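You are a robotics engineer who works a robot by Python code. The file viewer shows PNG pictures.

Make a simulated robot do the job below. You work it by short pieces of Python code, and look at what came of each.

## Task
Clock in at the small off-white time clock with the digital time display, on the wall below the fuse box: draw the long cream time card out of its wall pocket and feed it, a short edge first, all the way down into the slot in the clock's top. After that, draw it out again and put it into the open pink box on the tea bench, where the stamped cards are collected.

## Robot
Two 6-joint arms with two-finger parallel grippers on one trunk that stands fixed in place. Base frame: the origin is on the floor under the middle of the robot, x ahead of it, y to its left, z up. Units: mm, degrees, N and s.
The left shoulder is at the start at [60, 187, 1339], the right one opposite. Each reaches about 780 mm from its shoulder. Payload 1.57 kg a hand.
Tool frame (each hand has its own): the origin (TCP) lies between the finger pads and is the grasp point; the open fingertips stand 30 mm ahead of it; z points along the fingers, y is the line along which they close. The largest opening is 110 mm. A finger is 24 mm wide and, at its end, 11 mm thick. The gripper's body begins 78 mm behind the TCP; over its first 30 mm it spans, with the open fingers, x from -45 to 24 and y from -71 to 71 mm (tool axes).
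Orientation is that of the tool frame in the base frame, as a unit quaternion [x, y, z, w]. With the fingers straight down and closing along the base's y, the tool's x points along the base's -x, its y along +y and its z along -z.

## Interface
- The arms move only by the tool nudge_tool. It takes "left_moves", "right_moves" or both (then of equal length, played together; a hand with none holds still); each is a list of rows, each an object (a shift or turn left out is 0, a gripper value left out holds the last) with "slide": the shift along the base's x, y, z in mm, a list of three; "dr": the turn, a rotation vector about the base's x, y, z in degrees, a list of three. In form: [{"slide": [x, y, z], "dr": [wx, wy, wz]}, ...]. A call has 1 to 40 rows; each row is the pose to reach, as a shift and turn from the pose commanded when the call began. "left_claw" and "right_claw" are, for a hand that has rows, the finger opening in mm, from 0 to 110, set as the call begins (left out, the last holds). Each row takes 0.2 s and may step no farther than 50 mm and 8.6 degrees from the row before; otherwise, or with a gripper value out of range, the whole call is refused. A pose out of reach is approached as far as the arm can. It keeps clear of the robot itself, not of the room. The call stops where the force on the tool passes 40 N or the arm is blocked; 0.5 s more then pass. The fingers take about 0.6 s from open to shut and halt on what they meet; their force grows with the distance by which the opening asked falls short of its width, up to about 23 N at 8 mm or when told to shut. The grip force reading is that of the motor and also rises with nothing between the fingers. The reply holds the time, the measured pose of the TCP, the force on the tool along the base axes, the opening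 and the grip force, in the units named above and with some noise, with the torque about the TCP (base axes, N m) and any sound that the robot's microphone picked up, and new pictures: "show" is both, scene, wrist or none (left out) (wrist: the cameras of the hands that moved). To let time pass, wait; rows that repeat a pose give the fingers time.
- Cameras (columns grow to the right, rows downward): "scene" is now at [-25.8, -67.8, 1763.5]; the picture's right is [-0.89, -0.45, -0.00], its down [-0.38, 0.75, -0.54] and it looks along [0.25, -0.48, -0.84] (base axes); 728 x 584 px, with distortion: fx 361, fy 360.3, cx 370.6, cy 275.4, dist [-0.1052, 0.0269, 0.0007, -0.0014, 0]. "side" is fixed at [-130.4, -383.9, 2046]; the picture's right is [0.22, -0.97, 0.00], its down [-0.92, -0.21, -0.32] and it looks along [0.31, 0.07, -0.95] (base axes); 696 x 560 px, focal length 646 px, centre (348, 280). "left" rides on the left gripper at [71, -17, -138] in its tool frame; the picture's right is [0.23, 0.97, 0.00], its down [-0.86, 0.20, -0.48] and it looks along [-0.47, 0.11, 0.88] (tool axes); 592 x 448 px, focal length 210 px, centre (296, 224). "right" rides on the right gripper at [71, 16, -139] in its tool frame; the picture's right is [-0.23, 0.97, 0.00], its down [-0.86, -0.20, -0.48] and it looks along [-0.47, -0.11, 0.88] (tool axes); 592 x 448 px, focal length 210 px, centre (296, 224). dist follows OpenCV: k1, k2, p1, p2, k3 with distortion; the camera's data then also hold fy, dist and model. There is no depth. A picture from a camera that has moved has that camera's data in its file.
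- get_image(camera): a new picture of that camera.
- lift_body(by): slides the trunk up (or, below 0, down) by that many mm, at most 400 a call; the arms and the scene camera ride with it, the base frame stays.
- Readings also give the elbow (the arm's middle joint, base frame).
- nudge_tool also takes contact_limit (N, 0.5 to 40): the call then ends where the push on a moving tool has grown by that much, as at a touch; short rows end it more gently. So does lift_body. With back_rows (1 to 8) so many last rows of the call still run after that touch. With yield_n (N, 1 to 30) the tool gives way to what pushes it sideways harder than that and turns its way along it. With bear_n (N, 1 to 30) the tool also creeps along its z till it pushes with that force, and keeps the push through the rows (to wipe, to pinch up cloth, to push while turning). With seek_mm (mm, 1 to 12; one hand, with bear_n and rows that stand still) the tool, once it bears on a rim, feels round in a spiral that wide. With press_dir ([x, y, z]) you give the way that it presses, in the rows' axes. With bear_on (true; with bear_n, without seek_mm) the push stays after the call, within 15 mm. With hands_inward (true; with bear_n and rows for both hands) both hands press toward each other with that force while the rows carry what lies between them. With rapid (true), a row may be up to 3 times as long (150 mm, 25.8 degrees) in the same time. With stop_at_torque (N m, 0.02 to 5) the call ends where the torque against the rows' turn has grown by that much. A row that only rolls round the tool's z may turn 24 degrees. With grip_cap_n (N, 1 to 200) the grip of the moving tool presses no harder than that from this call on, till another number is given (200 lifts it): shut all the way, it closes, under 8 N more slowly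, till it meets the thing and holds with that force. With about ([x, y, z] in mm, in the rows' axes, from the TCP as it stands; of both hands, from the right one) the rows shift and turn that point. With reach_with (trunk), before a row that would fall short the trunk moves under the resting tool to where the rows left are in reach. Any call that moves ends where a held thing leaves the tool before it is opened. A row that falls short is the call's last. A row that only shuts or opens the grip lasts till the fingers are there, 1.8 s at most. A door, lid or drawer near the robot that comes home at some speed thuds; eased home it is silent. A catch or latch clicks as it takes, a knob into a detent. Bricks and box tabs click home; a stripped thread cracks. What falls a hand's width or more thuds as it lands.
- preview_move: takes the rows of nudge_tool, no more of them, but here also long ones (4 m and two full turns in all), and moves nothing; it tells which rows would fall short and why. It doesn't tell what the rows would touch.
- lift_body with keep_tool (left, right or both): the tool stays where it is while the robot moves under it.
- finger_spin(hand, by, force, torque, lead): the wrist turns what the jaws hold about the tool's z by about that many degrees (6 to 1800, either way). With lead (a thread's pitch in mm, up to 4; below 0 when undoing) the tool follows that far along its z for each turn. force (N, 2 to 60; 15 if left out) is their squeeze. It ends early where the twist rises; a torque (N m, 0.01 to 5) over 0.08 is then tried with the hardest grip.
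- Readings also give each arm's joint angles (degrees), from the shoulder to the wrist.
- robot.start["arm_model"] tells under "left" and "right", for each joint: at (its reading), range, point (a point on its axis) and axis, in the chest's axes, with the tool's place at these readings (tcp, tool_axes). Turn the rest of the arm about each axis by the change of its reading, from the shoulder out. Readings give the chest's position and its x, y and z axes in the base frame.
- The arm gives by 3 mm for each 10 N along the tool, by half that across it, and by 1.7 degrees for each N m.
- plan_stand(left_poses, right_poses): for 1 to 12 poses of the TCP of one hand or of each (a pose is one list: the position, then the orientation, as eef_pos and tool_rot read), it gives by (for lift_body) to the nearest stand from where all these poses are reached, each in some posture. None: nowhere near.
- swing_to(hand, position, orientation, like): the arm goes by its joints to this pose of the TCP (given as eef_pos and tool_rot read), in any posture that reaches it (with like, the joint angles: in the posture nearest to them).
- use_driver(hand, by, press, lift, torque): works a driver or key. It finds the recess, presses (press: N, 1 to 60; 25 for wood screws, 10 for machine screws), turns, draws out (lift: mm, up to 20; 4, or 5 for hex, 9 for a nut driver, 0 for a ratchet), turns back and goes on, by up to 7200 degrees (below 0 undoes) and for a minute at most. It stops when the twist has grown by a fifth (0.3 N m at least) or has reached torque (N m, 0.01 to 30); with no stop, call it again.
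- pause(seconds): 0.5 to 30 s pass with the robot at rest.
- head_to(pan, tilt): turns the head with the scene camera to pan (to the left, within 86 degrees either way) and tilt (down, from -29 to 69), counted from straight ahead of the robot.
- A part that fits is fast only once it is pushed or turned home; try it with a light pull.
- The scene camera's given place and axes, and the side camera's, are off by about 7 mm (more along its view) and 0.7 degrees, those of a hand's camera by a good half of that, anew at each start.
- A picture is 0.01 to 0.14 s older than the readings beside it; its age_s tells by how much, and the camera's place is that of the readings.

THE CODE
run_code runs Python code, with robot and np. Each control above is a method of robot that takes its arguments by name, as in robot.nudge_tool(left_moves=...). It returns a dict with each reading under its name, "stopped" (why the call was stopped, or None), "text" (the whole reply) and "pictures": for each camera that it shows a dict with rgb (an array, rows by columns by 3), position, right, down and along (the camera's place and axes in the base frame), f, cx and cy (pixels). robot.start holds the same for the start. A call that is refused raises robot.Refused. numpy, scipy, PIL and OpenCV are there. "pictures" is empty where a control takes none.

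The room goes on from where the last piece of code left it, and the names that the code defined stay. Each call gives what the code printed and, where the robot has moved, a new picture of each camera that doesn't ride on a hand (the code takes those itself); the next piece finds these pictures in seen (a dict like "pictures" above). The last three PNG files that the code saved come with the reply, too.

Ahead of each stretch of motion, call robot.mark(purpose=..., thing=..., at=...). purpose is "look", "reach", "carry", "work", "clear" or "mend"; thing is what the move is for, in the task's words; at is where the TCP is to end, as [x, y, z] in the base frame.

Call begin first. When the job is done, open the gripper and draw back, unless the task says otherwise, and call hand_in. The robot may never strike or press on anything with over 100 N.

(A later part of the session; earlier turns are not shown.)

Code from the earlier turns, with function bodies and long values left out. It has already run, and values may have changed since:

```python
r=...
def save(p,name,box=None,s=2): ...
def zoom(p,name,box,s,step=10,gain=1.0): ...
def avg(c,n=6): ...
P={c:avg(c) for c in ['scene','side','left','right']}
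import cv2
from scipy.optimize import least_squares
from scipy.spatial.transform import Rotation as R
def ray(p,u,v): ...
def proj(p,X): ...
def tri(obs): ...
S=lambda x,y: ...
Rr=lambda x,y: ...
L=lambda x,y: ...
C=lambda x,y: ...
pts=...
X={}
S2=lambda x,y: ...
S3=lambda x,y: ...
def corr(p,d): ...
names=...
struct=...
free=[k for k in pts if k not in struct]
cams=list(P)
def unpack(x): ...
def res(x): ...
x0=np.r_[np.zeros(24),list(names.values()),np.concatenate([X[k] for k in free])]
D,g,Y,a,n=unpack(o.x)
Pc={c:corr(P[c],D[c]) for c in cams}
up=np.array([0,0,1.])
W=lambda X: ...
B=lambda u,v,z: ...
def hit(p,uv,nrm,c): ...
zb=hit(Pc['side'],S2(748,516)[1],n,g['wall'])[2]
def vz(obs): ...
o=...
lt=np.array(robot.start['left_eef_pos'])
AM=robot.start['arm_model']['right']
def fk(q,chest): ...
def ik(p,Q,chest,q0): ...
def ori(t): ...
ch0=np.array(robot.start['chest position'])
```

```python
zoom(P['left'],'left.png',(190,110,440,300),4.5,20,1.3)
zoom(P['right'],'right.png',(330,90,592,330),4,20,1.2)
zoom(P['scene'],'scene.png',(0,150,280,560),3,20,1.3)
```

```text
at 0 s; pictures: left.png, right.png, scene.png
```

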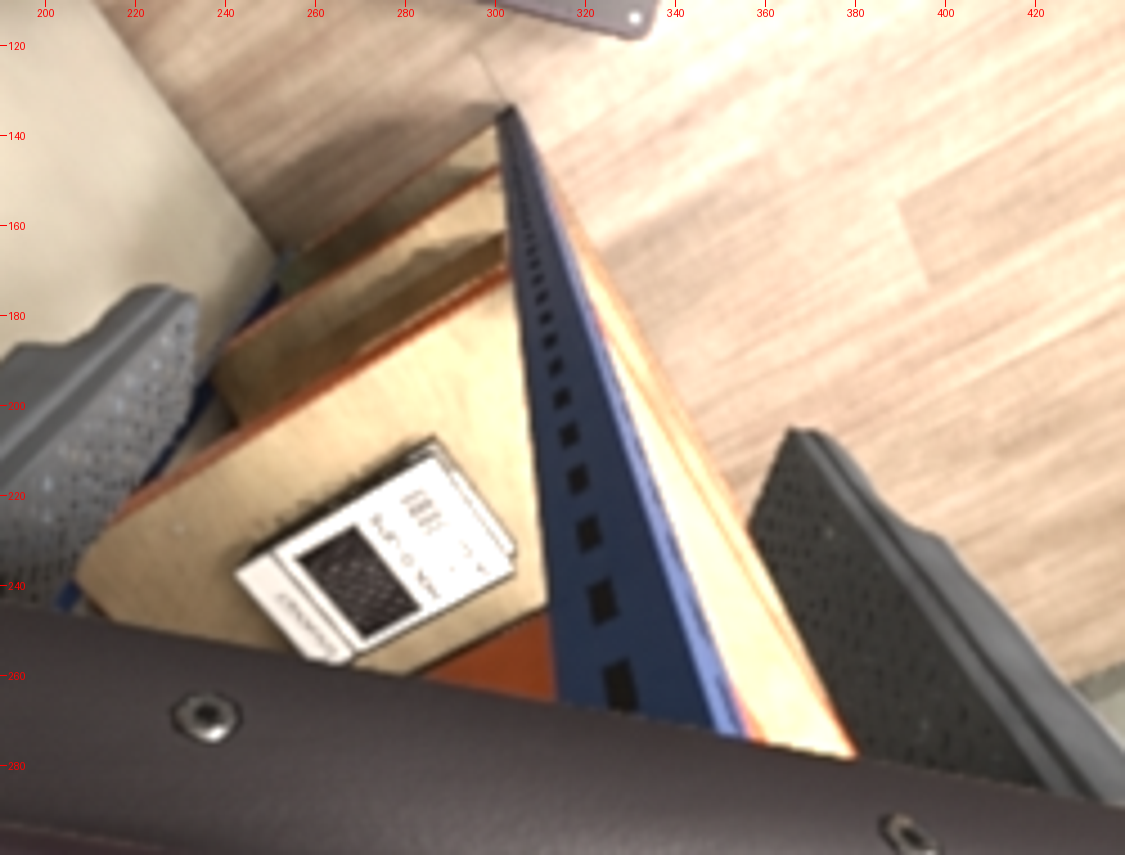

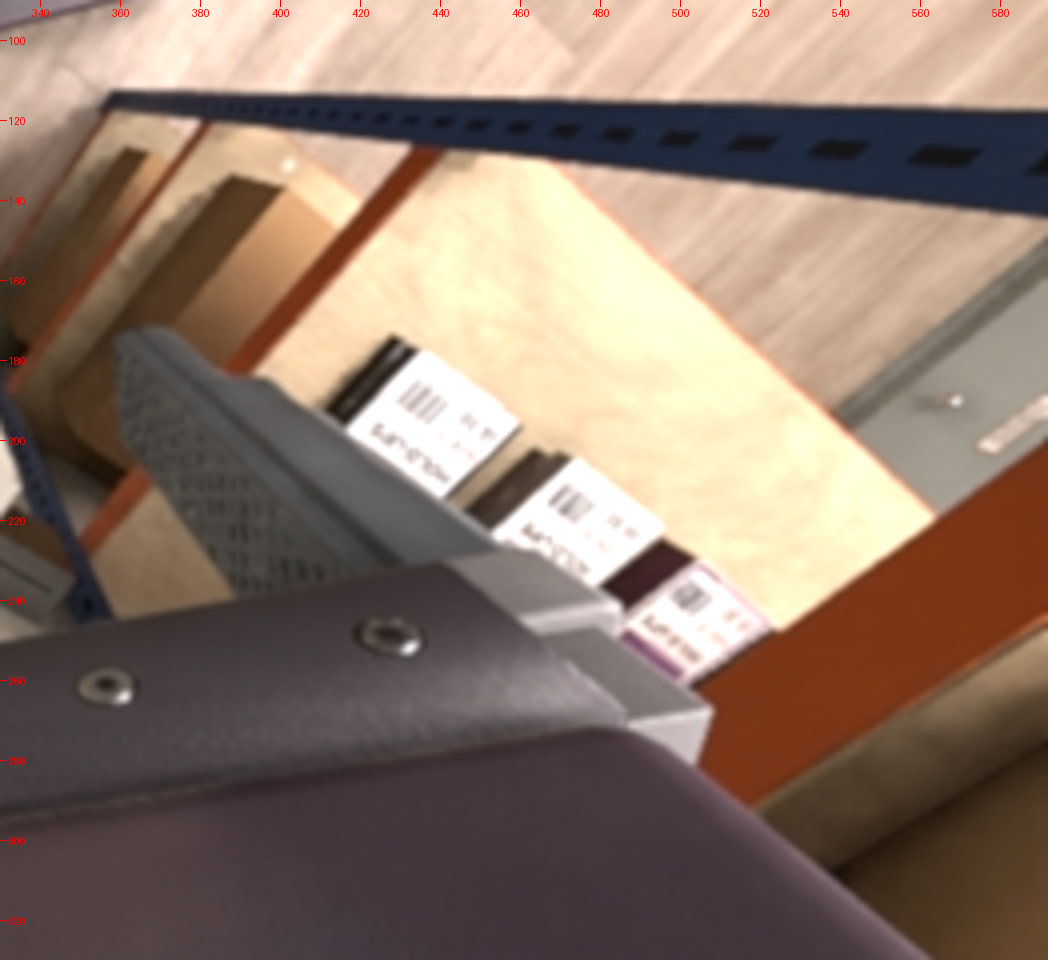

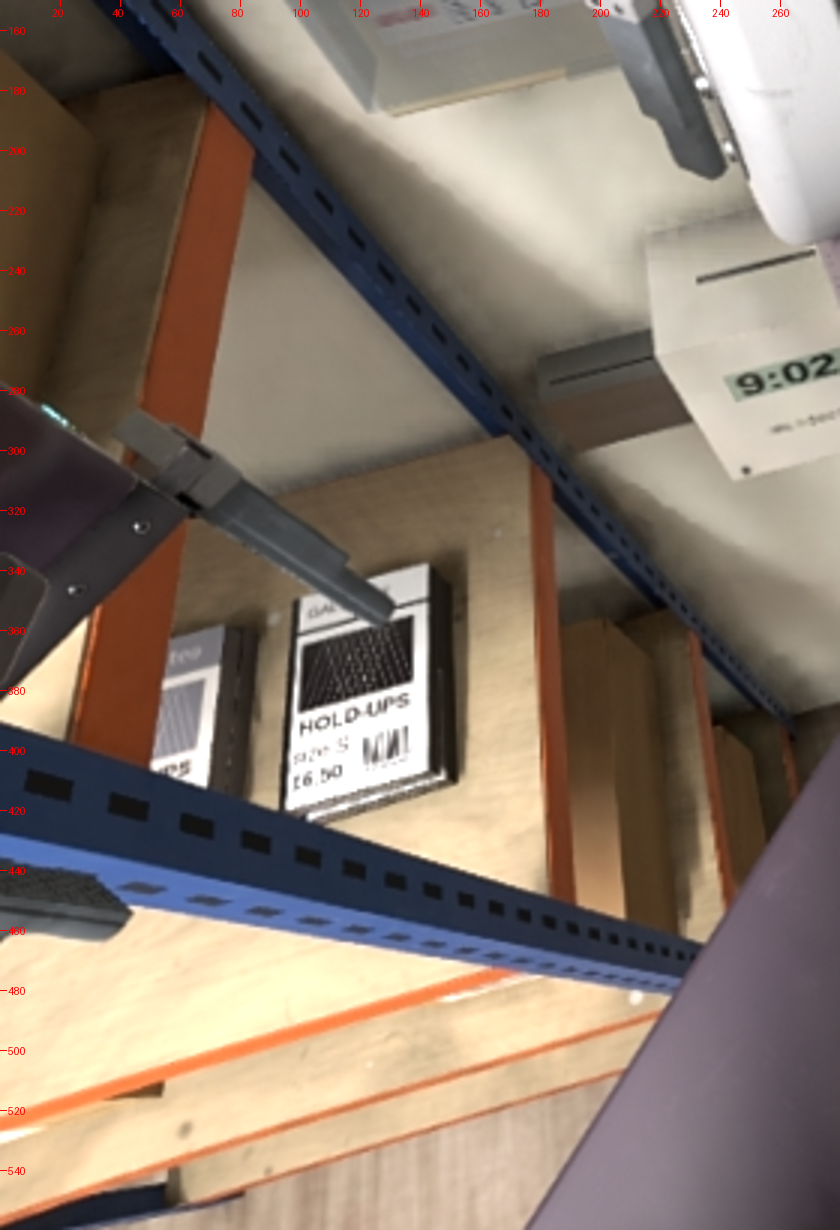

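```python
zoom(P['side'],'side.png',(0,0,400,280),3,20,1.3)
```

```text
at 0 s; pictures: side.png
```

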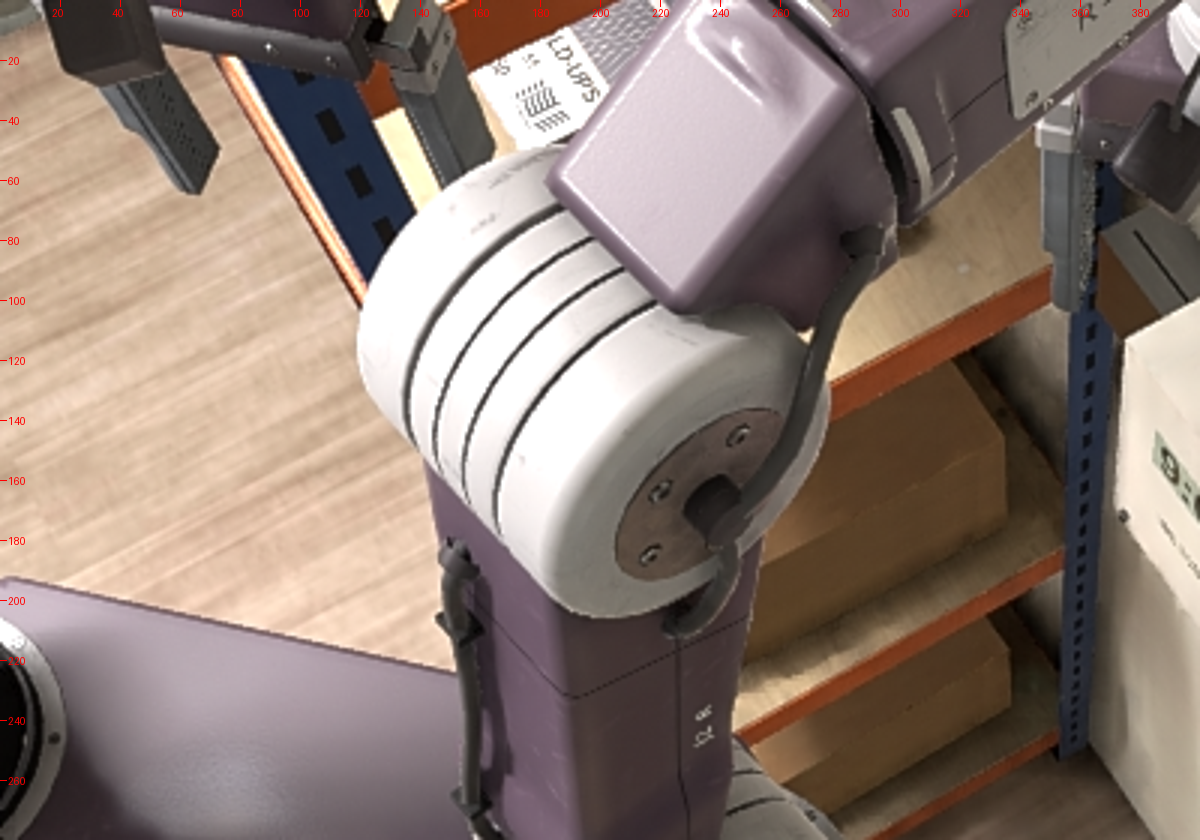

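```python
from scipy.spatial.transform import Slerp, RotationSpline
from scipy.interpolate import PchipInterpolator
cmd={'p':np.array(robot.start['right_eef_pos'],float),'R':R.from_quat(robot.start['right_tool_rot'])}
last=robot.start
def path(wps,smax=30,amax=7,ease=True):
    ps=np.array([cmd['p']]+[w[0] for w in wps]); Rs=R.concatenate([cmd['R']]+[w[1] for w in wps])
    seg=[max(np.linalg.norm(ps[i+1]-ps[i])/smax,np.degrees((Rs[i+1]*Rs[i].inv()).magnitude())/amax,1e-3) for i in range(len(wps))]
    T=np.r_[0,np.cumsum(seg)]; N=max(1,int(np.ceil(T[-1]*(1.3 if ease else 1))))
    s=np.arange(1,N+1)/N
    if ease: s=0.45*s+0.55*(3*s*s-2*s**3)
    s=np.minimum(s*T[-1],T[-1])
    return PchipInterpolator(T,ps)(s),Slerp(T,Rs)(s)
def rows(pp,RR): return [{'slide':(p-cmd['p']).tolist(),'dr':(r*cmd['R'].inv()).as_rotvec(degrees=True).tolist()} for p,r in zip(pp,RR)]
def rep(r):
    global last
    last=r
    print('stopped',r['stopped'],'t',r['time_s'],'W',W(np.array(r['right_eef_pos'])),'cmdW',W(cmd['p']),'F',W(np.array(r['right_contact_force'])),'tq',r['right_wrist_torque'],'grip',r['right_grip_width'],r['right_grasp_force'],'q',r['right_joint angles'],'chest',r['chest position'],'left',r['left_eef_pos'],r['left_contact_force'])
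    print('rot err',W((R.from_quat(r['right_tool_rot'])*cmd['R'].inv()).as_rotvec(degrees=True)),[l for l in r['text'].split('\n') if 'sound' in l.lower() or 'hear' in l.lower()])
def go(wps,smax=30,amax=7,ease=True,**kw):
    pp,RR=path(wps,smax,amax,ease); r=robot.nudge_tool(right_moves=rows(pp,RR),**kw)
    if r['stopped']: cmd['p']=np.array(r['right_eef_pos'],float); cmd['R']=R.from_quat(r['right_tool_rot'])
    else: cmd['p']=pp[-1]; cmd['R']=RR[-1]
    rep(r); return r
hand=np.array([[x,y,z] for x,y,z in [(-12,66,30),(-12,-66,30),(12,66,30),(12,-66,30),(-45,71,-78),(-45,-71,-78),(24,71,-78),(24,-71,-78)]],float)
def check(pp,RR,chest,q):
    for p,r in zip(pp,RR):
        q,c=ik(p,r,chest,q); H=np.array([W(p+r.apply(h)) for h in hand])
        print(W(p),q,round(c,1),'tip v',H[:4,1].max().round(),'body v',H[4:,1].max().round(),'z',H[4:,2].max().round())
    return q
w1=[(B(-124,478,1425),ori(52))]
pp,RR=path(w1); q=check(pp,RR,ch0,np.array(robot.start['right_joint angles']))
print(robot.preview_move(right_moves=rows(pp,RR))['text'])
sv=dict(cmd); cmd['p']=pp[-1]+[0,0,-260]; cmd['R']=RR[-1]
pp,RR=path([(B(-124,575,1142),ori(25)),(B(-124,604,1120),ori(20))]); q=check(pp,RR,ch0+[0,0,-260],q)
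cmd['p']=pp[-1]+[0,0,192]; cmd['R']=RR[-1]
pp,RR=path([(B(-50,598,1312),ori(20)),(B(29.5,573,1312),ori(20))]); q=check(pp,RR,ch0+[0,0,-68],q)
cmd.update(sv)
```

```text
[ -39.5  469.3 1429.8] [ 35.8   1.7   0.   84.7   0.5  91.6 -33.5] 0.0 tip v 524.0 body v 548.0 z 1510.0
[ -46.3  470.  1429.4] [ 37.6  -0.9   0.   88.    1.1  88.  -32. ] 0.0 tip v 524.0 body v 543.0 z 1513.0
[ -54.7  470.9 1429. ] [ 39.9  -4.1   0.   92.    1.9  83.7 -30.2] 0.0 tip v 523.0 body v 537.0 z 1516.0
[ -64.1  471.9 1428.4] [ 42.5  -7.6   0.   96.4   2.9  78.8 -28.4] 0.0 tip v 522.0 body v 529.0 z 1518.0
[ -74.2  472.9 1427.8] [ 45.2 -11.1   0.  101.    4.   73.5 -26.4] 0.0 tip v 520.0 body v 519.0 z 1520.0
[ -84.5  474.  1427.3] [ 48.  -14.6   0.  105.6   5.2  68.1 -24.5] 0.0 tip v 518.0 body v 509.0 z 1521.0
[ -94.6  475.  1426.7] [ 50.7 -17.9   0.  110.    6.5  62.8 -22.7] 0.0 tip v 515.0 body v 498.0 z 1520.0
[-104.1  476.  1426.1] [ 53.1 -20.7   0.  114.    7.8  57.8 -21. ] 0.0 tip v 512.0 body v 488.0 z 1519.0
[-112.4  476.8 1425.7] [ 55.1 -23.1   0.  117.5   8.9  53.3 -19.4] 0.0 tip v 510.0 body v 479.0 z 1518.0
[-119.2  477.5 1425.3] [ 56.6 -24.9   0.  120.3   9.8  49.7 -18.1] 0.0 tip v 508.0 body v 471.0 z 1516.0
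[-124.  478. 1425.] [ 57.6 -26.1   0.  122.3  10.5  47.  -17. ] 0.0 tip v 506.0 body v 465.0 z 1514.0
right hand would fall short: row 8, 9, 10, 11 (row 8: joint 2 at its end (1 is at the shoulder); short by 9.0 mm and 6.0 degrees; the last pose is in reach with the trunk moved by -150.0 mm; with reach_with the robot looks for a place from which the rows are in reach)
[-124.   490.5 1164.5] [ 57.5 -25.8   0.  124.2  12.3  41.6 -18.6] 0.0 tip v 519.0 body v 473.0 z 1253.0
[-124.   509.  1162.2] [ 57.3 -25.    0.  127.6  16.4  32.7 -22.3] 0.0 tip v 539.0 body v 484.0 z 1249.0
[-124.   531.  1157.3] [ 56.9 -23.1   0.  132.   26.4  21.3 -32.1] 0.0 tip v 562.0 body v 496.0 z 1240.0
[-124.   553.8 1150. ] [ 56.4 -19.7   0.  136.6  64.4  10.7 -69.8] 0.0 tip v 586.0 body v 510.0 z 1229.0
[-124.   575.2 1141.9] [  55.8  -14.7    0.   140.3  136.4   14.1 -141.8] 0.0 tip v 607.0 body v 523.0 z 1216.0
[-124.   592.6 1130.2] [  55.1   -9.1    0.   141.6  154.8   22.2 -160.2] 0.0 tip v 625.0 body v 537.0 z 1201.0
[-124.  604. 1120.] [  54.7   -4.7    0.   142.4  161.    28.7 -166.5] 0.0 tip v 636.0 body v 546.0 z 1189.0
[-108.8  604.1 1312. ] [  50.5   -5.     0.   142.7  169.3   28.  -172.3] 0.0 tip v 636.0 body v 546.0 z 1381.0
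[ -86.2  603.  1312. ] [  44.    -5.4    0.   143.1  182.3   27.7 -181.6] 0.0 tip v 635.0 body v 545.0 z 1381.0
[ -59.4  599.7 1312. ] [  36.3   -5.6    0.   143.3  197.6   28.6 -192.5] 0.0 tip v 632.0 body v 542.0 z 1381.0
[ -31.9  593.9 1312. ] [  28.2   -5.5    0.   143.2  212.2   30.9 -202.4] 0.0 tip v 626.0 body v 536.0 z 1381.0
[  -5.9  586.5 1312. ] [  20.5   -5.     0.   142.7  224.3   34.1 -210. ] 0.0 tip v 619.0 body v 529.0 z 1381.0
[  15.5  578.9 1312. ] [  14.2   -4.4    0.   142.1  232.9   37.3 -214.9] 0.0 tip v 611.0 body v 521.0 z 1381.0
[  29.5  573.  1312. ] [  10.1   -3.9    0.   141.5  238.    39.5 -217.5] 0.0 tip v 605.0 body v 515.0 z 1381.0
at 0 s; pictures: scene, side
```

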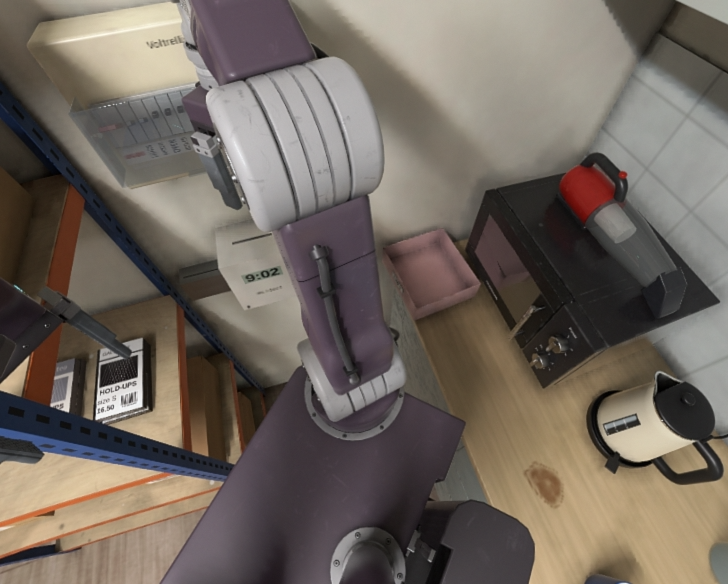

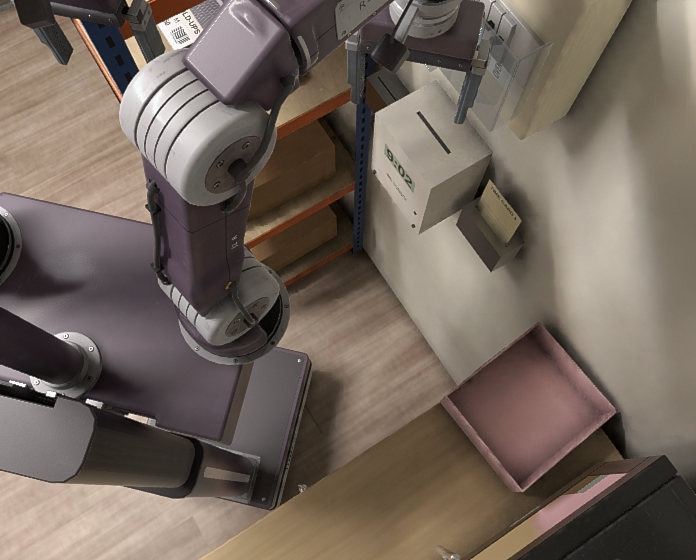

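```python
def fkp(q,ch):
    p,Q,J=fk(np.array(q,float),ch); return p,R.from_matrix(Q)
w1=[fkp([49.9,-13,0,116,0,50,0],ch0)]
pp,RR=path(w1); q=check(pp,RR,ch0,np.array(robot.start['right_joint angles']))
print(robot.preview_move(right_moves=rows(pp,RR))['text'])
sv=dict(cmd); cmd['p']=pp[-1]+[0,0,-250]; cmd['R']=RR[-1]; ch=ch0+[0,0,-250]
pp,RR=path([fkp([49.9,-14,0,128,0,18,0],ch),fkp([49.9,-13,0,141,0,-14,0],ch),(B(-124,604,1120),ori(20))]); q=check(pp,RR,ch,q)
cmd['p']=pp[-1]+[0,0,192]; cmd['R']=RR[-1]
pp,RR=path([(B(-50,598,1312),ori(20)),(B(29.5,573,1312),ori(20))]); q=check(pp,RR,ch+[0,0,192],q)
cmd.update(sv)
```

```text
[ -39.2  470.8 1427.7] [ 35.6   2.4   0.   84.4   0.3  91.8 -33. ] 0.0 tip v 525.0 body v 550.0 z 1507.0
[ -45.5  473.5 1424.2] [ 37.2   0.8   0.   87.2   0.6  88.5 -30.8] 0.0 tip v 526.0 body v 548.0 z 1506.0
[ -53.2  476.8 1419.9] [ 39.   -1.1   0.   90.5   1.   84.5 -28.1] 0.0 tip v 527.0 body v 545.0 z 1505.0
[ -61.9  480.5 1415.1] [ 40.9  -3.2   0.   94.3   1.3  79.9 -24.9] 0.0 tip v 527.0 body v 541.0 z 1502.0
[ -71.3  484.6 1410. ] [ 42.9  -5.3   0.   98.2   1.6  75.  -21.4] 0.0 tip v 527.0 body v 536.0 z 1499.0
[ -80.9  488.7 1404.7] [ 44.7  -7.3   0.  102.1   1.7  69.9 -17.6] 0.0 tip v 527.0 body v 530.0 z 1495.0
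[ -90.2  492.7 1399.5] [ 46.4  -9.    0.  105.8   1.7  64.9 -13.7] 0.0 tip v 527.0 body v 524.0 z 1491.0
[ -99.   496.4 1394.7] [ 47.7 -10.5   0.  109.2   1.5  60.1  -9.7] 0.0 tip v 526.0 body v 518.0 z 1486.0
[-106.7  499.8 1390.5] [ 48.7 -11.7   0.  112.1   1.1  55.9  -5.9] 0.0 tip v 525.0 body v 512.0 z 1482.0
[-113.   502.5 1387. ] [ 49.5 -12.5   0.  114.4   0.5  52.4  -2.6] 0.0 tip v 529.0 body v 512.0 z 1478.0
[-117.4  504.4 1384.5] [ 49.9 -13.    0.  116.    0.   50.   -0. ] 0.0 tip v 534.0 body v 515.0 z 1475.0
every row is in reach
[-118.3  515.3 1135.2] [ 49.9 -13.1   0.  117.5   0.   45.4  -0. ] 0.0 tip v 546.0 body v 521.0 z 1225.0
[-119.5  530.  1136.3] [ 49.9 -13.3   0.  119.8   0.   38.4  -0. ] 0.0 tip v 562.0 body v 528.0 z 1226.0
[-120.8  545.6 1137.9] [ 49.9 -13.6   0.  123.2   0.   29.5  -0. ] 0.0 tip v 580.0 body v 535.0 z 1226.0
[-121.9  559.1 1139.9] [ 49.9 -13.9   0.  127.5   0.   19.2  -0. ] 0.0 tip v 595.0 body v 538.0 z 1226.0
[-122.7  568.  1143. ] [ 49.9 -14.6   0.  132.5   0.1   8.1  -0.1] 0.0 tip v 605.0 body v 537.0 z 1225.0
[-123.3  574.4 1146.5] [ 49.9 -14.6   0.  137.3  -0.6  -3.2   0.6] 0.0 tip v 612.0 body v 535.0 z 1224.0
[-123.8  582.5 1147.8] [ 50.1 -12.9   0.  141.   -1.2 -14.3   1. ] 0.0 tip v 620.0 body v 535.0 z 1220.0
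[-124.   594.1 1135. ] [ 53.   -8.1   0.  142.6 -14.1 -23.4  10.9] 0.0 tip v 629.0 body v 540.0 z 1206.0
[-124.  604. 1120.] [ 54.7  -3.    0.  143.5 -17.4 -31.5  11.7] 0.0 tip v 636.0 body v 546.0 z 1189.0
[-108.8  604.1 1312. ] [ 50.5  -3.3   0.  143.9  -9.8 -30.9   6.6] 0.0 tip v 636.0 body v 546.0 z 1381.0
[ -86.2  603.  1312. ] [ 44.1  -3.7   0.  144.3   2.1 -30.6  -1.4] 0.0 tip v 635.0 body v 545.0 z 1381.0
[ -59.4  599.7 1312. ] [ 36.3  -3.9   0.  144.5  16.1 -31.4 -10.8] 0.0 tip v 632.0 body v 542.0 z 1381.0
[ -31.9  593.9 1312. ] [ 28.2  -3.8   0.  144.4  29.8 -33.4 -19.6] 0.0 tip v 626.0 body v 536.0 z 1381.0
[  -5.9  586.5 1312. ] [ 20.6  -3.3   0.  143.9  41.5 -36.2 -26.6] 0.0 tip v 619.0 body v 529.0 z 1381.0
[  15.5  578.9 1312. ] [ 14.2  -2.7   0.  143.3  50.1 -39.  -31.2] 0.0 tip v 611.0 body v 521.0 z 1381.0
[  29.5  573.  1312. ] [ 10.1  -2.2   0.  142.7  55.2 -41.1 -33.8] 0.0 tip v 605.0 body v 515.0 z 1381.0
at 0 s; pictures: scene, side
```

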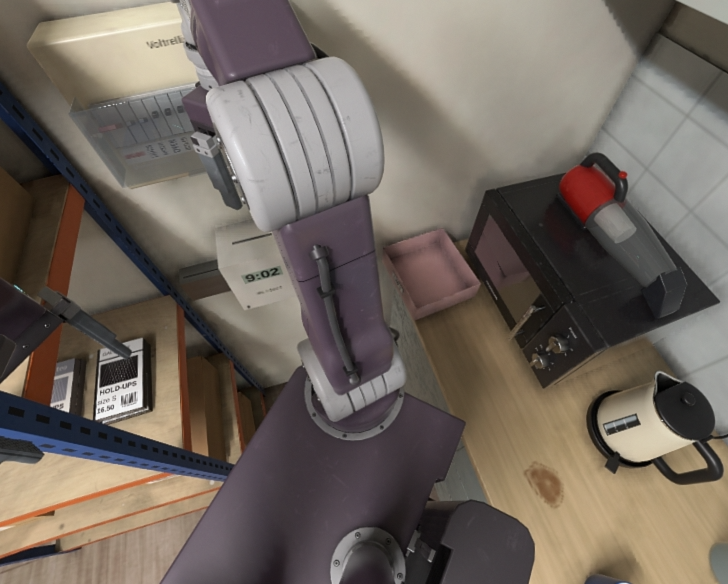

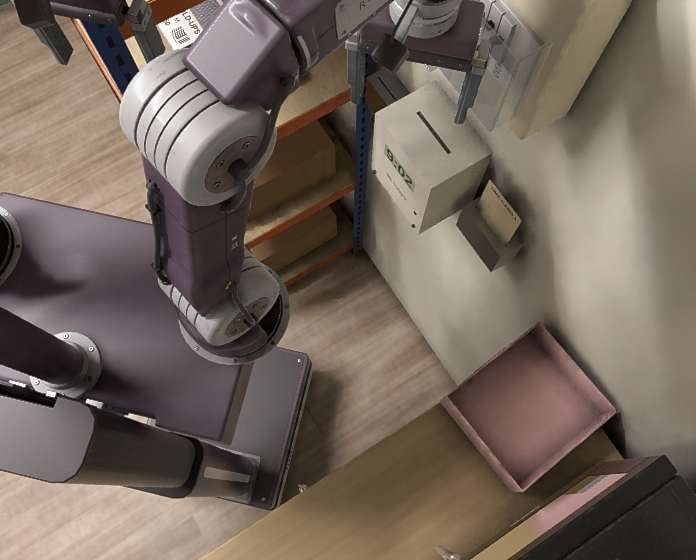

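```python
w1=[fkp([43,-7,0,92,0,86,-12],ch0),fkp([51,-15,0,105,0,65,0],ch0)]
pp,RR=path(w1); q=check(pp,RR,ch0,np.array(robot.start['right_joint angles']))
pv=robot.preview_move(right_moves=rows(pp,RR))['text']; print(pv)
assert 'every row' in pv and W(pp[-1])[1]<480
robot.mark(purpose='reach',thing='time card',at=B(-124,604,1120).tolist())
r=go(w1,right_claw=100)
def lift(by,**kw):
    z0=last['right_eef_pos'][2]
    r=robot.lift_body(by=by,**kw)
    cmd['p']=cmd['p']+[0,0,(r['right_eef_pos'][2]-z0) if r['stopped'] else by]
    rep(r); return r
if not r['stopped']:
    P1={c:avg(c,4) for c in ['right','side','left','scene']}
    r=lift(-250)
    print(r['text'])
    P2={c:avg(c,4) for c in ['right','side','left','scene']}
    save(P2['right'],'right.png',None,2)
```

```text
[ -38.7  465.6 1432.1] [ 35.3   2.1   0.   83.7   0.1  93.4 -32.3] 0.0 tip v 519.0 body v 546.0 z 1511.0
[ -44.6  462.  1434.7] [ 36.4   0.2   0.   85.3   0.2  92.4 -29.2] 0.0 tip v 513.0 body v 538.0 z 1515.0
[ -52.3  458.8 1437.4] [ 37.8  -1.9   0.   87.1   0.3  91.2 -25.5] 0.0 tip v 507.0 body v 530.0 z 1520.0
[ -61.3  456.9 1439.8] [ 39.6  -3.9   0.   88.9   0.3  89.7 -21.4] 0.0 tip v 500.0 body v 522.0 z 1524.0
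[ -70.6  456.6 1441.4] [ 41.4  -5.6   0.   90.5   0.2  88.  -16.9] 0.0 tip v 495.0 body v 514.0 z 1527.0
[ -79.3  458.  1441.9] [ 43.   -7.    0.   92.    0.   86.  -12.1] 0.0 tip v 490.0 body v 506.0 z 1528.0
[ -88.3  461.5 1441.7] [44.9 -9.9  0.  95.6  0.1 81.2 -8.9] 0.0 tip v 490.0 body v 498.0 z 1530.0
[ -98.4  467.1 1440.9] [ 46.9 -12.1   0.   98.8   0.1  76.3  -6.2] 0.0 tip v 492.0 body v 492.0 z 1531.0
[-108.1  473.7 1439.6] [ 48.8 -13.6   0.  101.4   0.2  71.8  -3.8] 0.0 tip v 495.0 body v 489.0 z 1530.0
[-116.2  480.2 1438.2] [ 50.1 -14.5   0.  103.5   0.1  67.9  -1.6] 0.0 tip v 507.0 body v 495.0 z 1528.0
[-121.8  485.2 1436.9] [ 51. -15.   0. 105.   0.  65.   0.] 0.0 tip v 515.0 body v 500.0 z 1527.0
every row is in reach
Traceback (most recent call last):
  File "code10", line 5, in <module>
    assert 'every row' in pv and W(pp[-1])[1]<480
           ^^^^^^^^^^^^^^^^^^^^^^^^^^^^^^^^^^^^^^
AssertionError
at 0 s; pictures: scene, side
```

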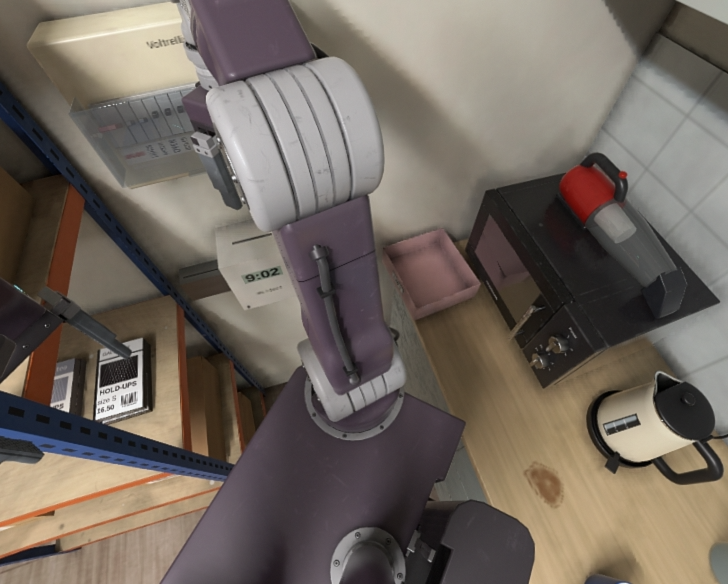

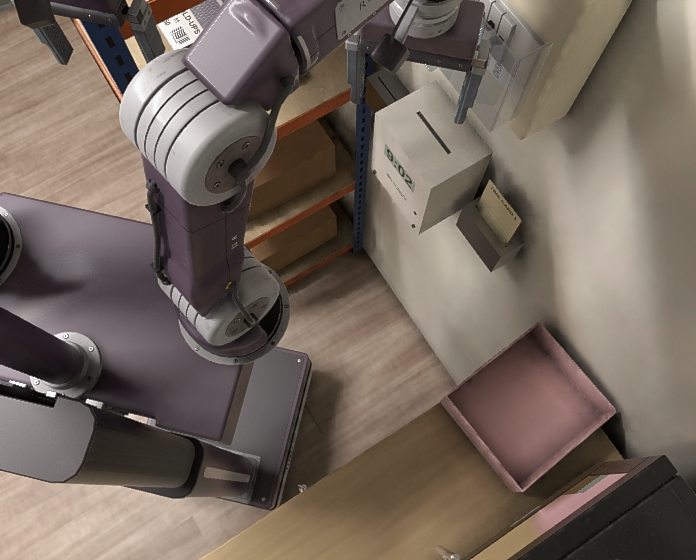

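```python
w1=[fkp([43,-7,0,92,0,86,-12],ch0),fkp([51,-15,0,105,0,70,0],ch0)]
pp,RR=path(w1); print(W(pp[-1]))
assert W(pp[-1])[1]<480
robot.mark(purpose='reach',thing='time card',at=B(-124,604,1120).tolist())
r=go(w1,right_claw=100)
def lift(by,**kw):
    z0=last['right_eef_pos'][2]
    r=robot.lift_body(by=by,**kw)
    cmd['p']=cmd['p']+[0,0,(r['right_eef_pos'][2]-z0) if r['stopped'] else by]
    rep(r); return r
if not r['stopped']:
    P1={c:avg(c,4) for c in ['right','side','left','scene']}
    r=lift(-250)
    print(r['text'])
    P2={c:avg(c,4) for c in ['right','side','left','scene']}
    save(P2['right'],'right.png',None,2)
```

```text
[-119.8  465.7 1428.8]
stopped None t 3.4 W [-119.3  463.4 1428.1] cmdW [-119.8  465.7 1428.8] F [ 0.5 -0.2 -0.3] tq [0.0, 0.02, 0.01] grip 99.9 0.1 q [50.9, -15.6, 0.0, 105.4, -0.1, 70.0, 0.2] chest [-1.0, -0.9, 1338.4] left [280.6, -3.5, 1425.9] [-0.1, 0.2, -0.1]
rot err [-0.1  0.1  0. ] []
stopped None t 6.9 W [-120.5  464.1 1179. ] cmdW [-119.8  465.7 1178.8] F [ 0.8  0.1 -0.7] tq [-0.02, 0.02, -0.01] grip 99.9 0.1 q [51.0, -15.6, 0.0, 105.3, 0.0, 70.2, 0.1] chest [0.1, -1.0, 1090.5] left [281.0, -2.3, 1177.8] [-0.5, -0.3, 0.1]
rot err [-0.1  0.1  0. ] []
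time_s: 6.9
left_eef_pos: [281.0, -2.3, 1177.8]
left_tool_rot: [-0.001, 1.0, 0.001, 0.0]
left_contact_force: [-0.5, -0.3, 0.1]
left_wrist_torque: [-0.04, 0.04, 0.01]
left_grip_width: 110.0
left_grasp_force: 0.1
left_joint angles: [-40.7, 1.8, 0.0, 85.2, 0.0, 93.1, 40.8]
left_elbow: [90.1, 159.1, 1370.9]
right_eef_pos: [241.7, -414.1, 1179.0]
right_tool_rot: [0.424, 0.889, -0.075, 0.158]
right_contact_force: [0.6, 0.5, -0.7]
right_wrist_torque: [-0.02, 0.02, -0.01]
right_grip_width: 99.9
right_grasp_force: 0.1
right_joint angles: [51.0, -15.6, 0.0, 105.3, 0.0, 70.2, 0.1]
right_elbow: [31.7, -150.8, 1372.9]
trunk travel left (down, up): [-617.0, 373.0]
chest position: [0.1, -1.0, 1090.5]
chest axes: [[1.0, 0.0, 0.0002], [0.0, 1.0, 0.0007], [-0.0002, -0.0007, 1.0]]
head pan, tilt: [-63.0, 57.0]
at 7 s; pictures: scene, side, right.png
```

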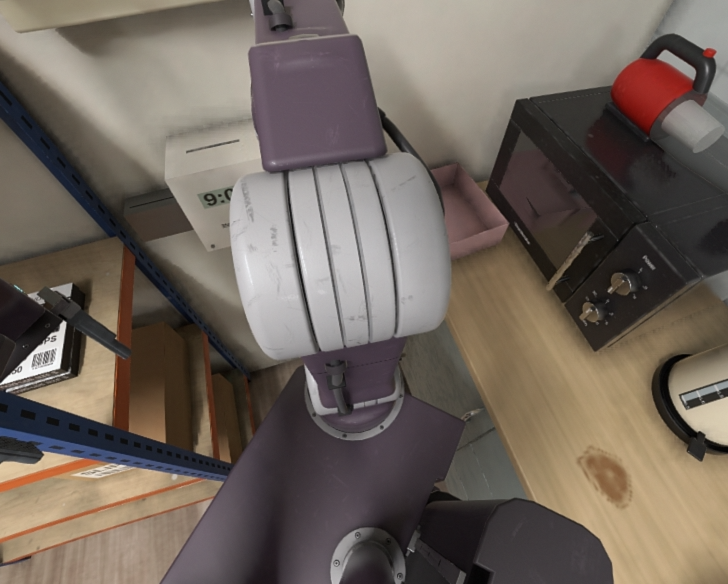

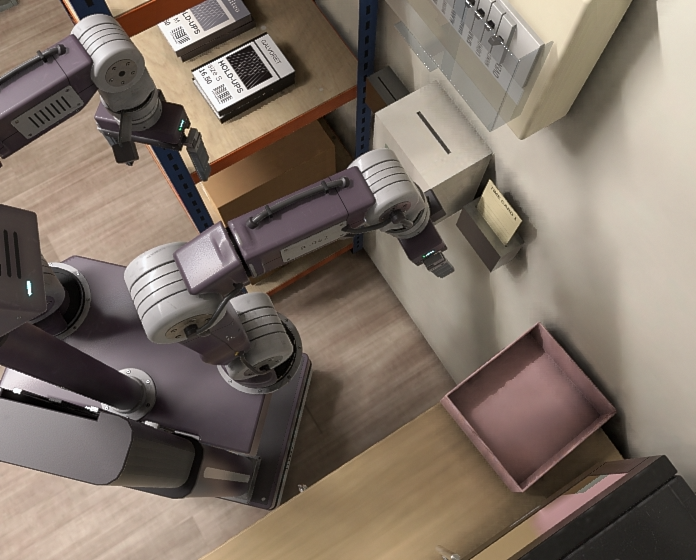

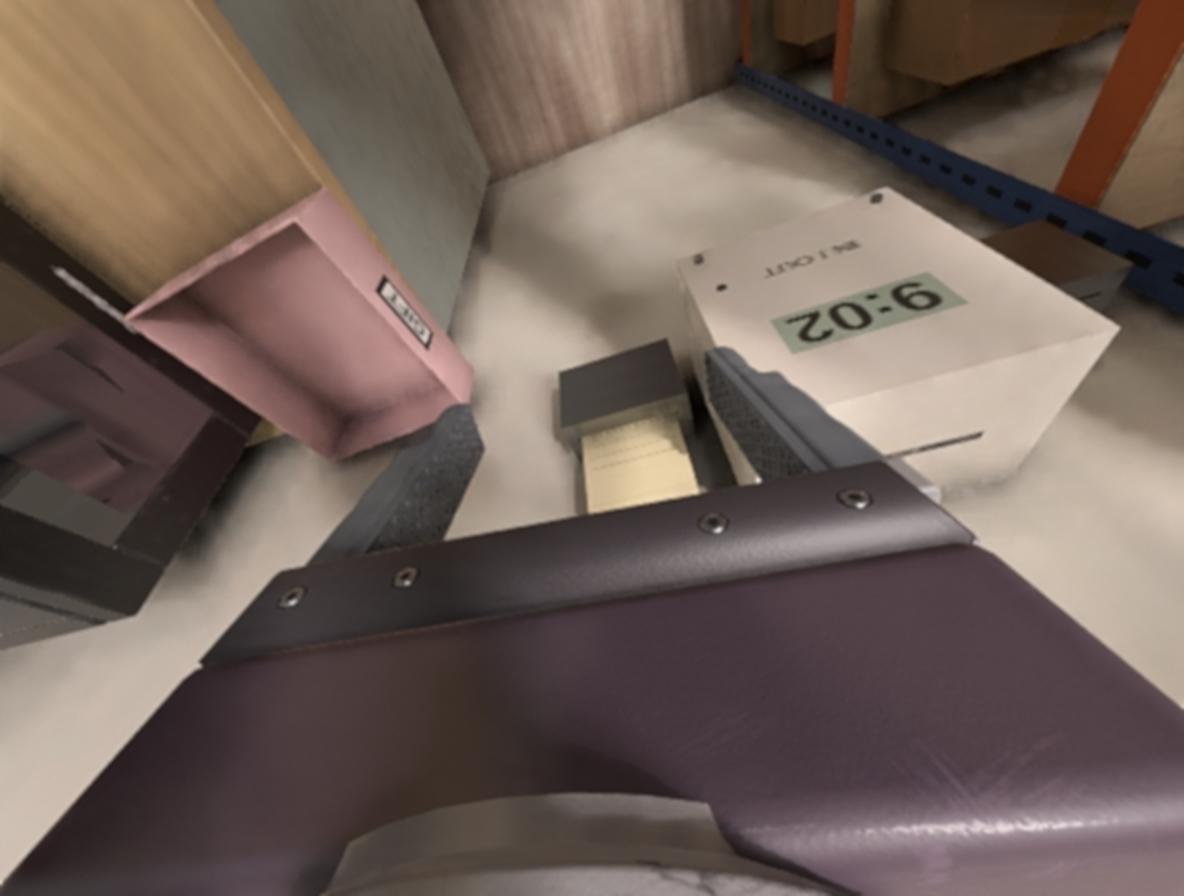

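```python
ch=ch0+[0,0,-250]
w2=[fkp([50.3,-15,0,121,0,28,0],ch),fkp([49.9,-14,0,139,0,-13,0],ch)]
pp,RR=path(w2); q=check(pp,RR,ch,np.array(last['right_joint angles']))
pv=robot.preview_move(right_moves=rows(pp,RR))['text']; print(pv)
assert 'every row' in pv and W(pp[-1])[1]<590 and W(pp[-1])[2]>1160
r=go(w2)
P3={c:avg(c,6) for c in ['right','side','left','scene']}
save(P3['right'],'right.png',None,2)
zoom(P1['right'],'r1.png',(100,130,460,290),3.5,20)
```

```text
[-120.7  480.8 1176.8] [ 50.9 -14.8   0.  106.4   0.   65.    0. ] 0.0 tip v 510.0 body v 498.0 z 1266.0
[-121.9  501.4 1174. ] [ 50.7 -14.5   0.  108.9   0.   57.5   0. ] 0.0 tip v 533.0 body v 511.0 z 1264.0
[-123.2  523.9 1171.1] [ 50.6 -14.4   0.  112.3   0.   48.    0. ] 0.0 tip v 557.0 body v 524.0 z 1261.0
[-124.1  544.3 1168.8] [ 50.4 -14.5   0.  116.8   0.   37.1   0. ] 0.0 tip v 579.0 body v 534.0 z 1257.0
[-124.4  559.6 1167.7] [ 50.3 -15.1   0.  122.1  -0.   25.6   0. ] 0.0 tip v 596.0 body v 539.0 z 1254.0
[-124.6  571.4 1167.2] [ 50.1 -15.4   0.  127.4  -0.   14.    0.1] 0.0 tip v 608.0 body v 541.0 z 1249.0
[-124.6  580.  1166.8] [ 50.  -15.1   0.  132.2  -0.1   3.    0.1] 0.0 tip v 617.0 body v 541.0 z 1245.0
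[-124.4  584.9 1166.7] [ 50.  -14.5   0.  136.2  -0.   -6.4   0. ] 0.0 tip v 623.0 body v 540.0 z 1241.0
[-124.2  586.8 1166.7] [ 49.9 -14.    0.  139.    0.  -13.   -0. ] 0.0 tip v 624.0 body v 537.0 z 1238.0
every row is in reach
stopped None t 9.2 W [-124.4  584.7 1166.9] cmdW [-124.2  586.8 1166.7] F [-0.8 -0.5 -0.4] tq [-0.04, 0.02, 0.0] grip 99.9 0.1 q [49.9, -14.8, 0.0, 139.6, 0.0, -13.0, -0.1] chest [0.2, -1.0, 1090.5] left [281.0, -2.3, 1177.3] [0.4, 0.6, 0.2]
rot err [-0.1 -0.1 -0. ] []
at 9 s; pictures: scene, side, right.png, r1.png
```

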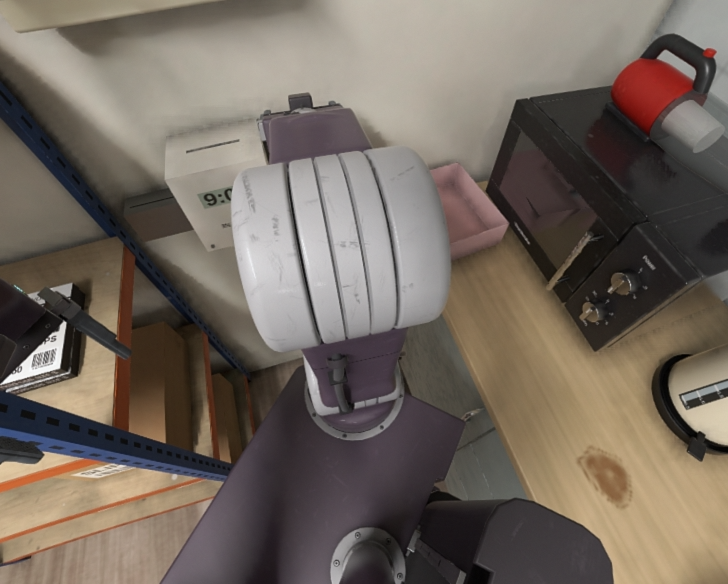

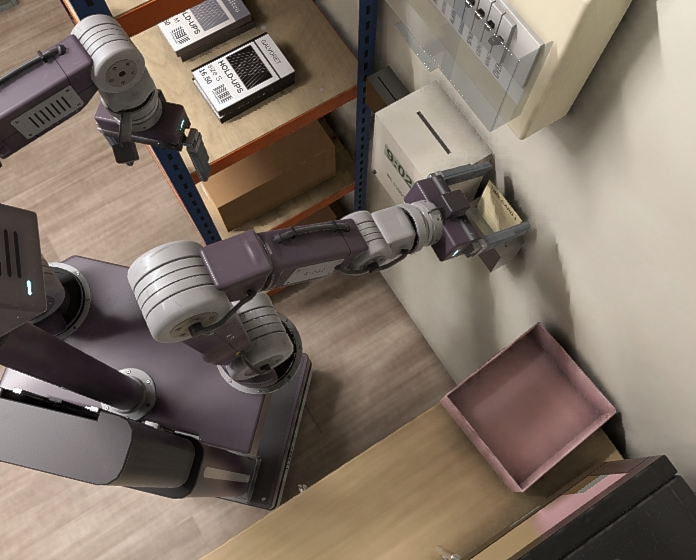

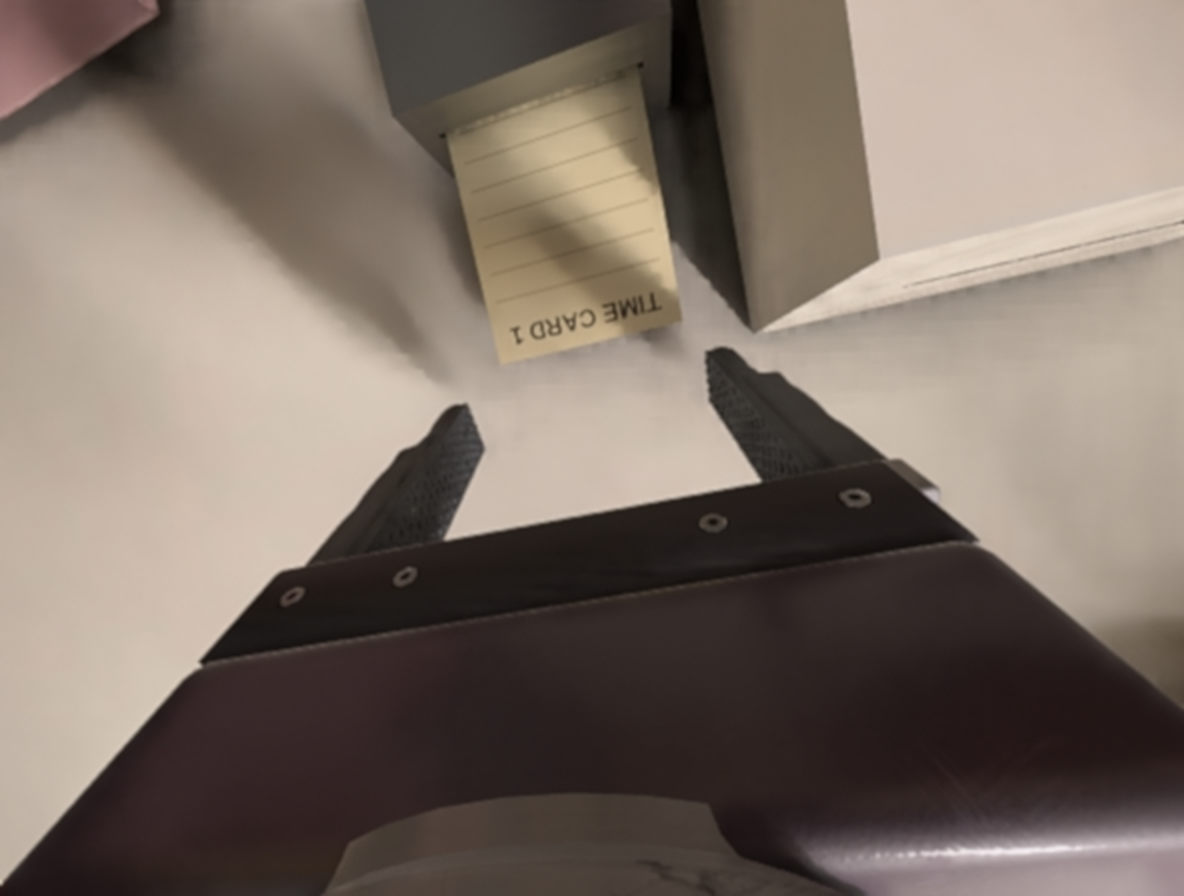

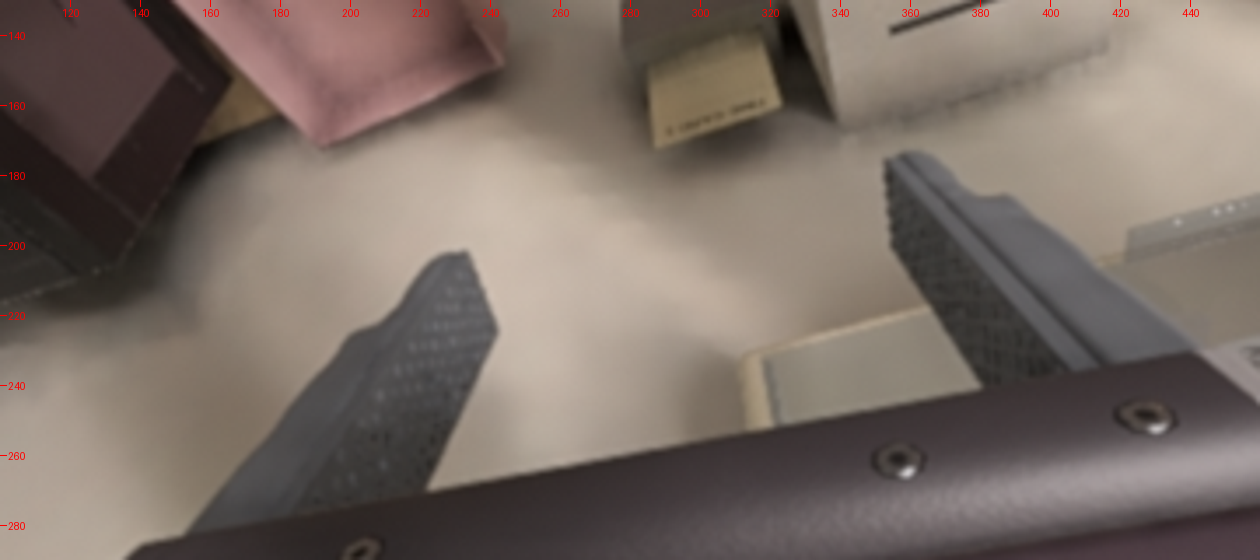

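```python
zoom(P3['right'],'r3.png',(180,0,470,240),4,20,1.1)
zoom(P2['right'],'r2.png',(260,80,580,270),4,20,1.1)
zoom(P1['right'],'r1.png',(100,0,460,190),3.5,20,1.2)
```

```text
at 9 s; pictures: r3.png, r2.png, r1.png
```

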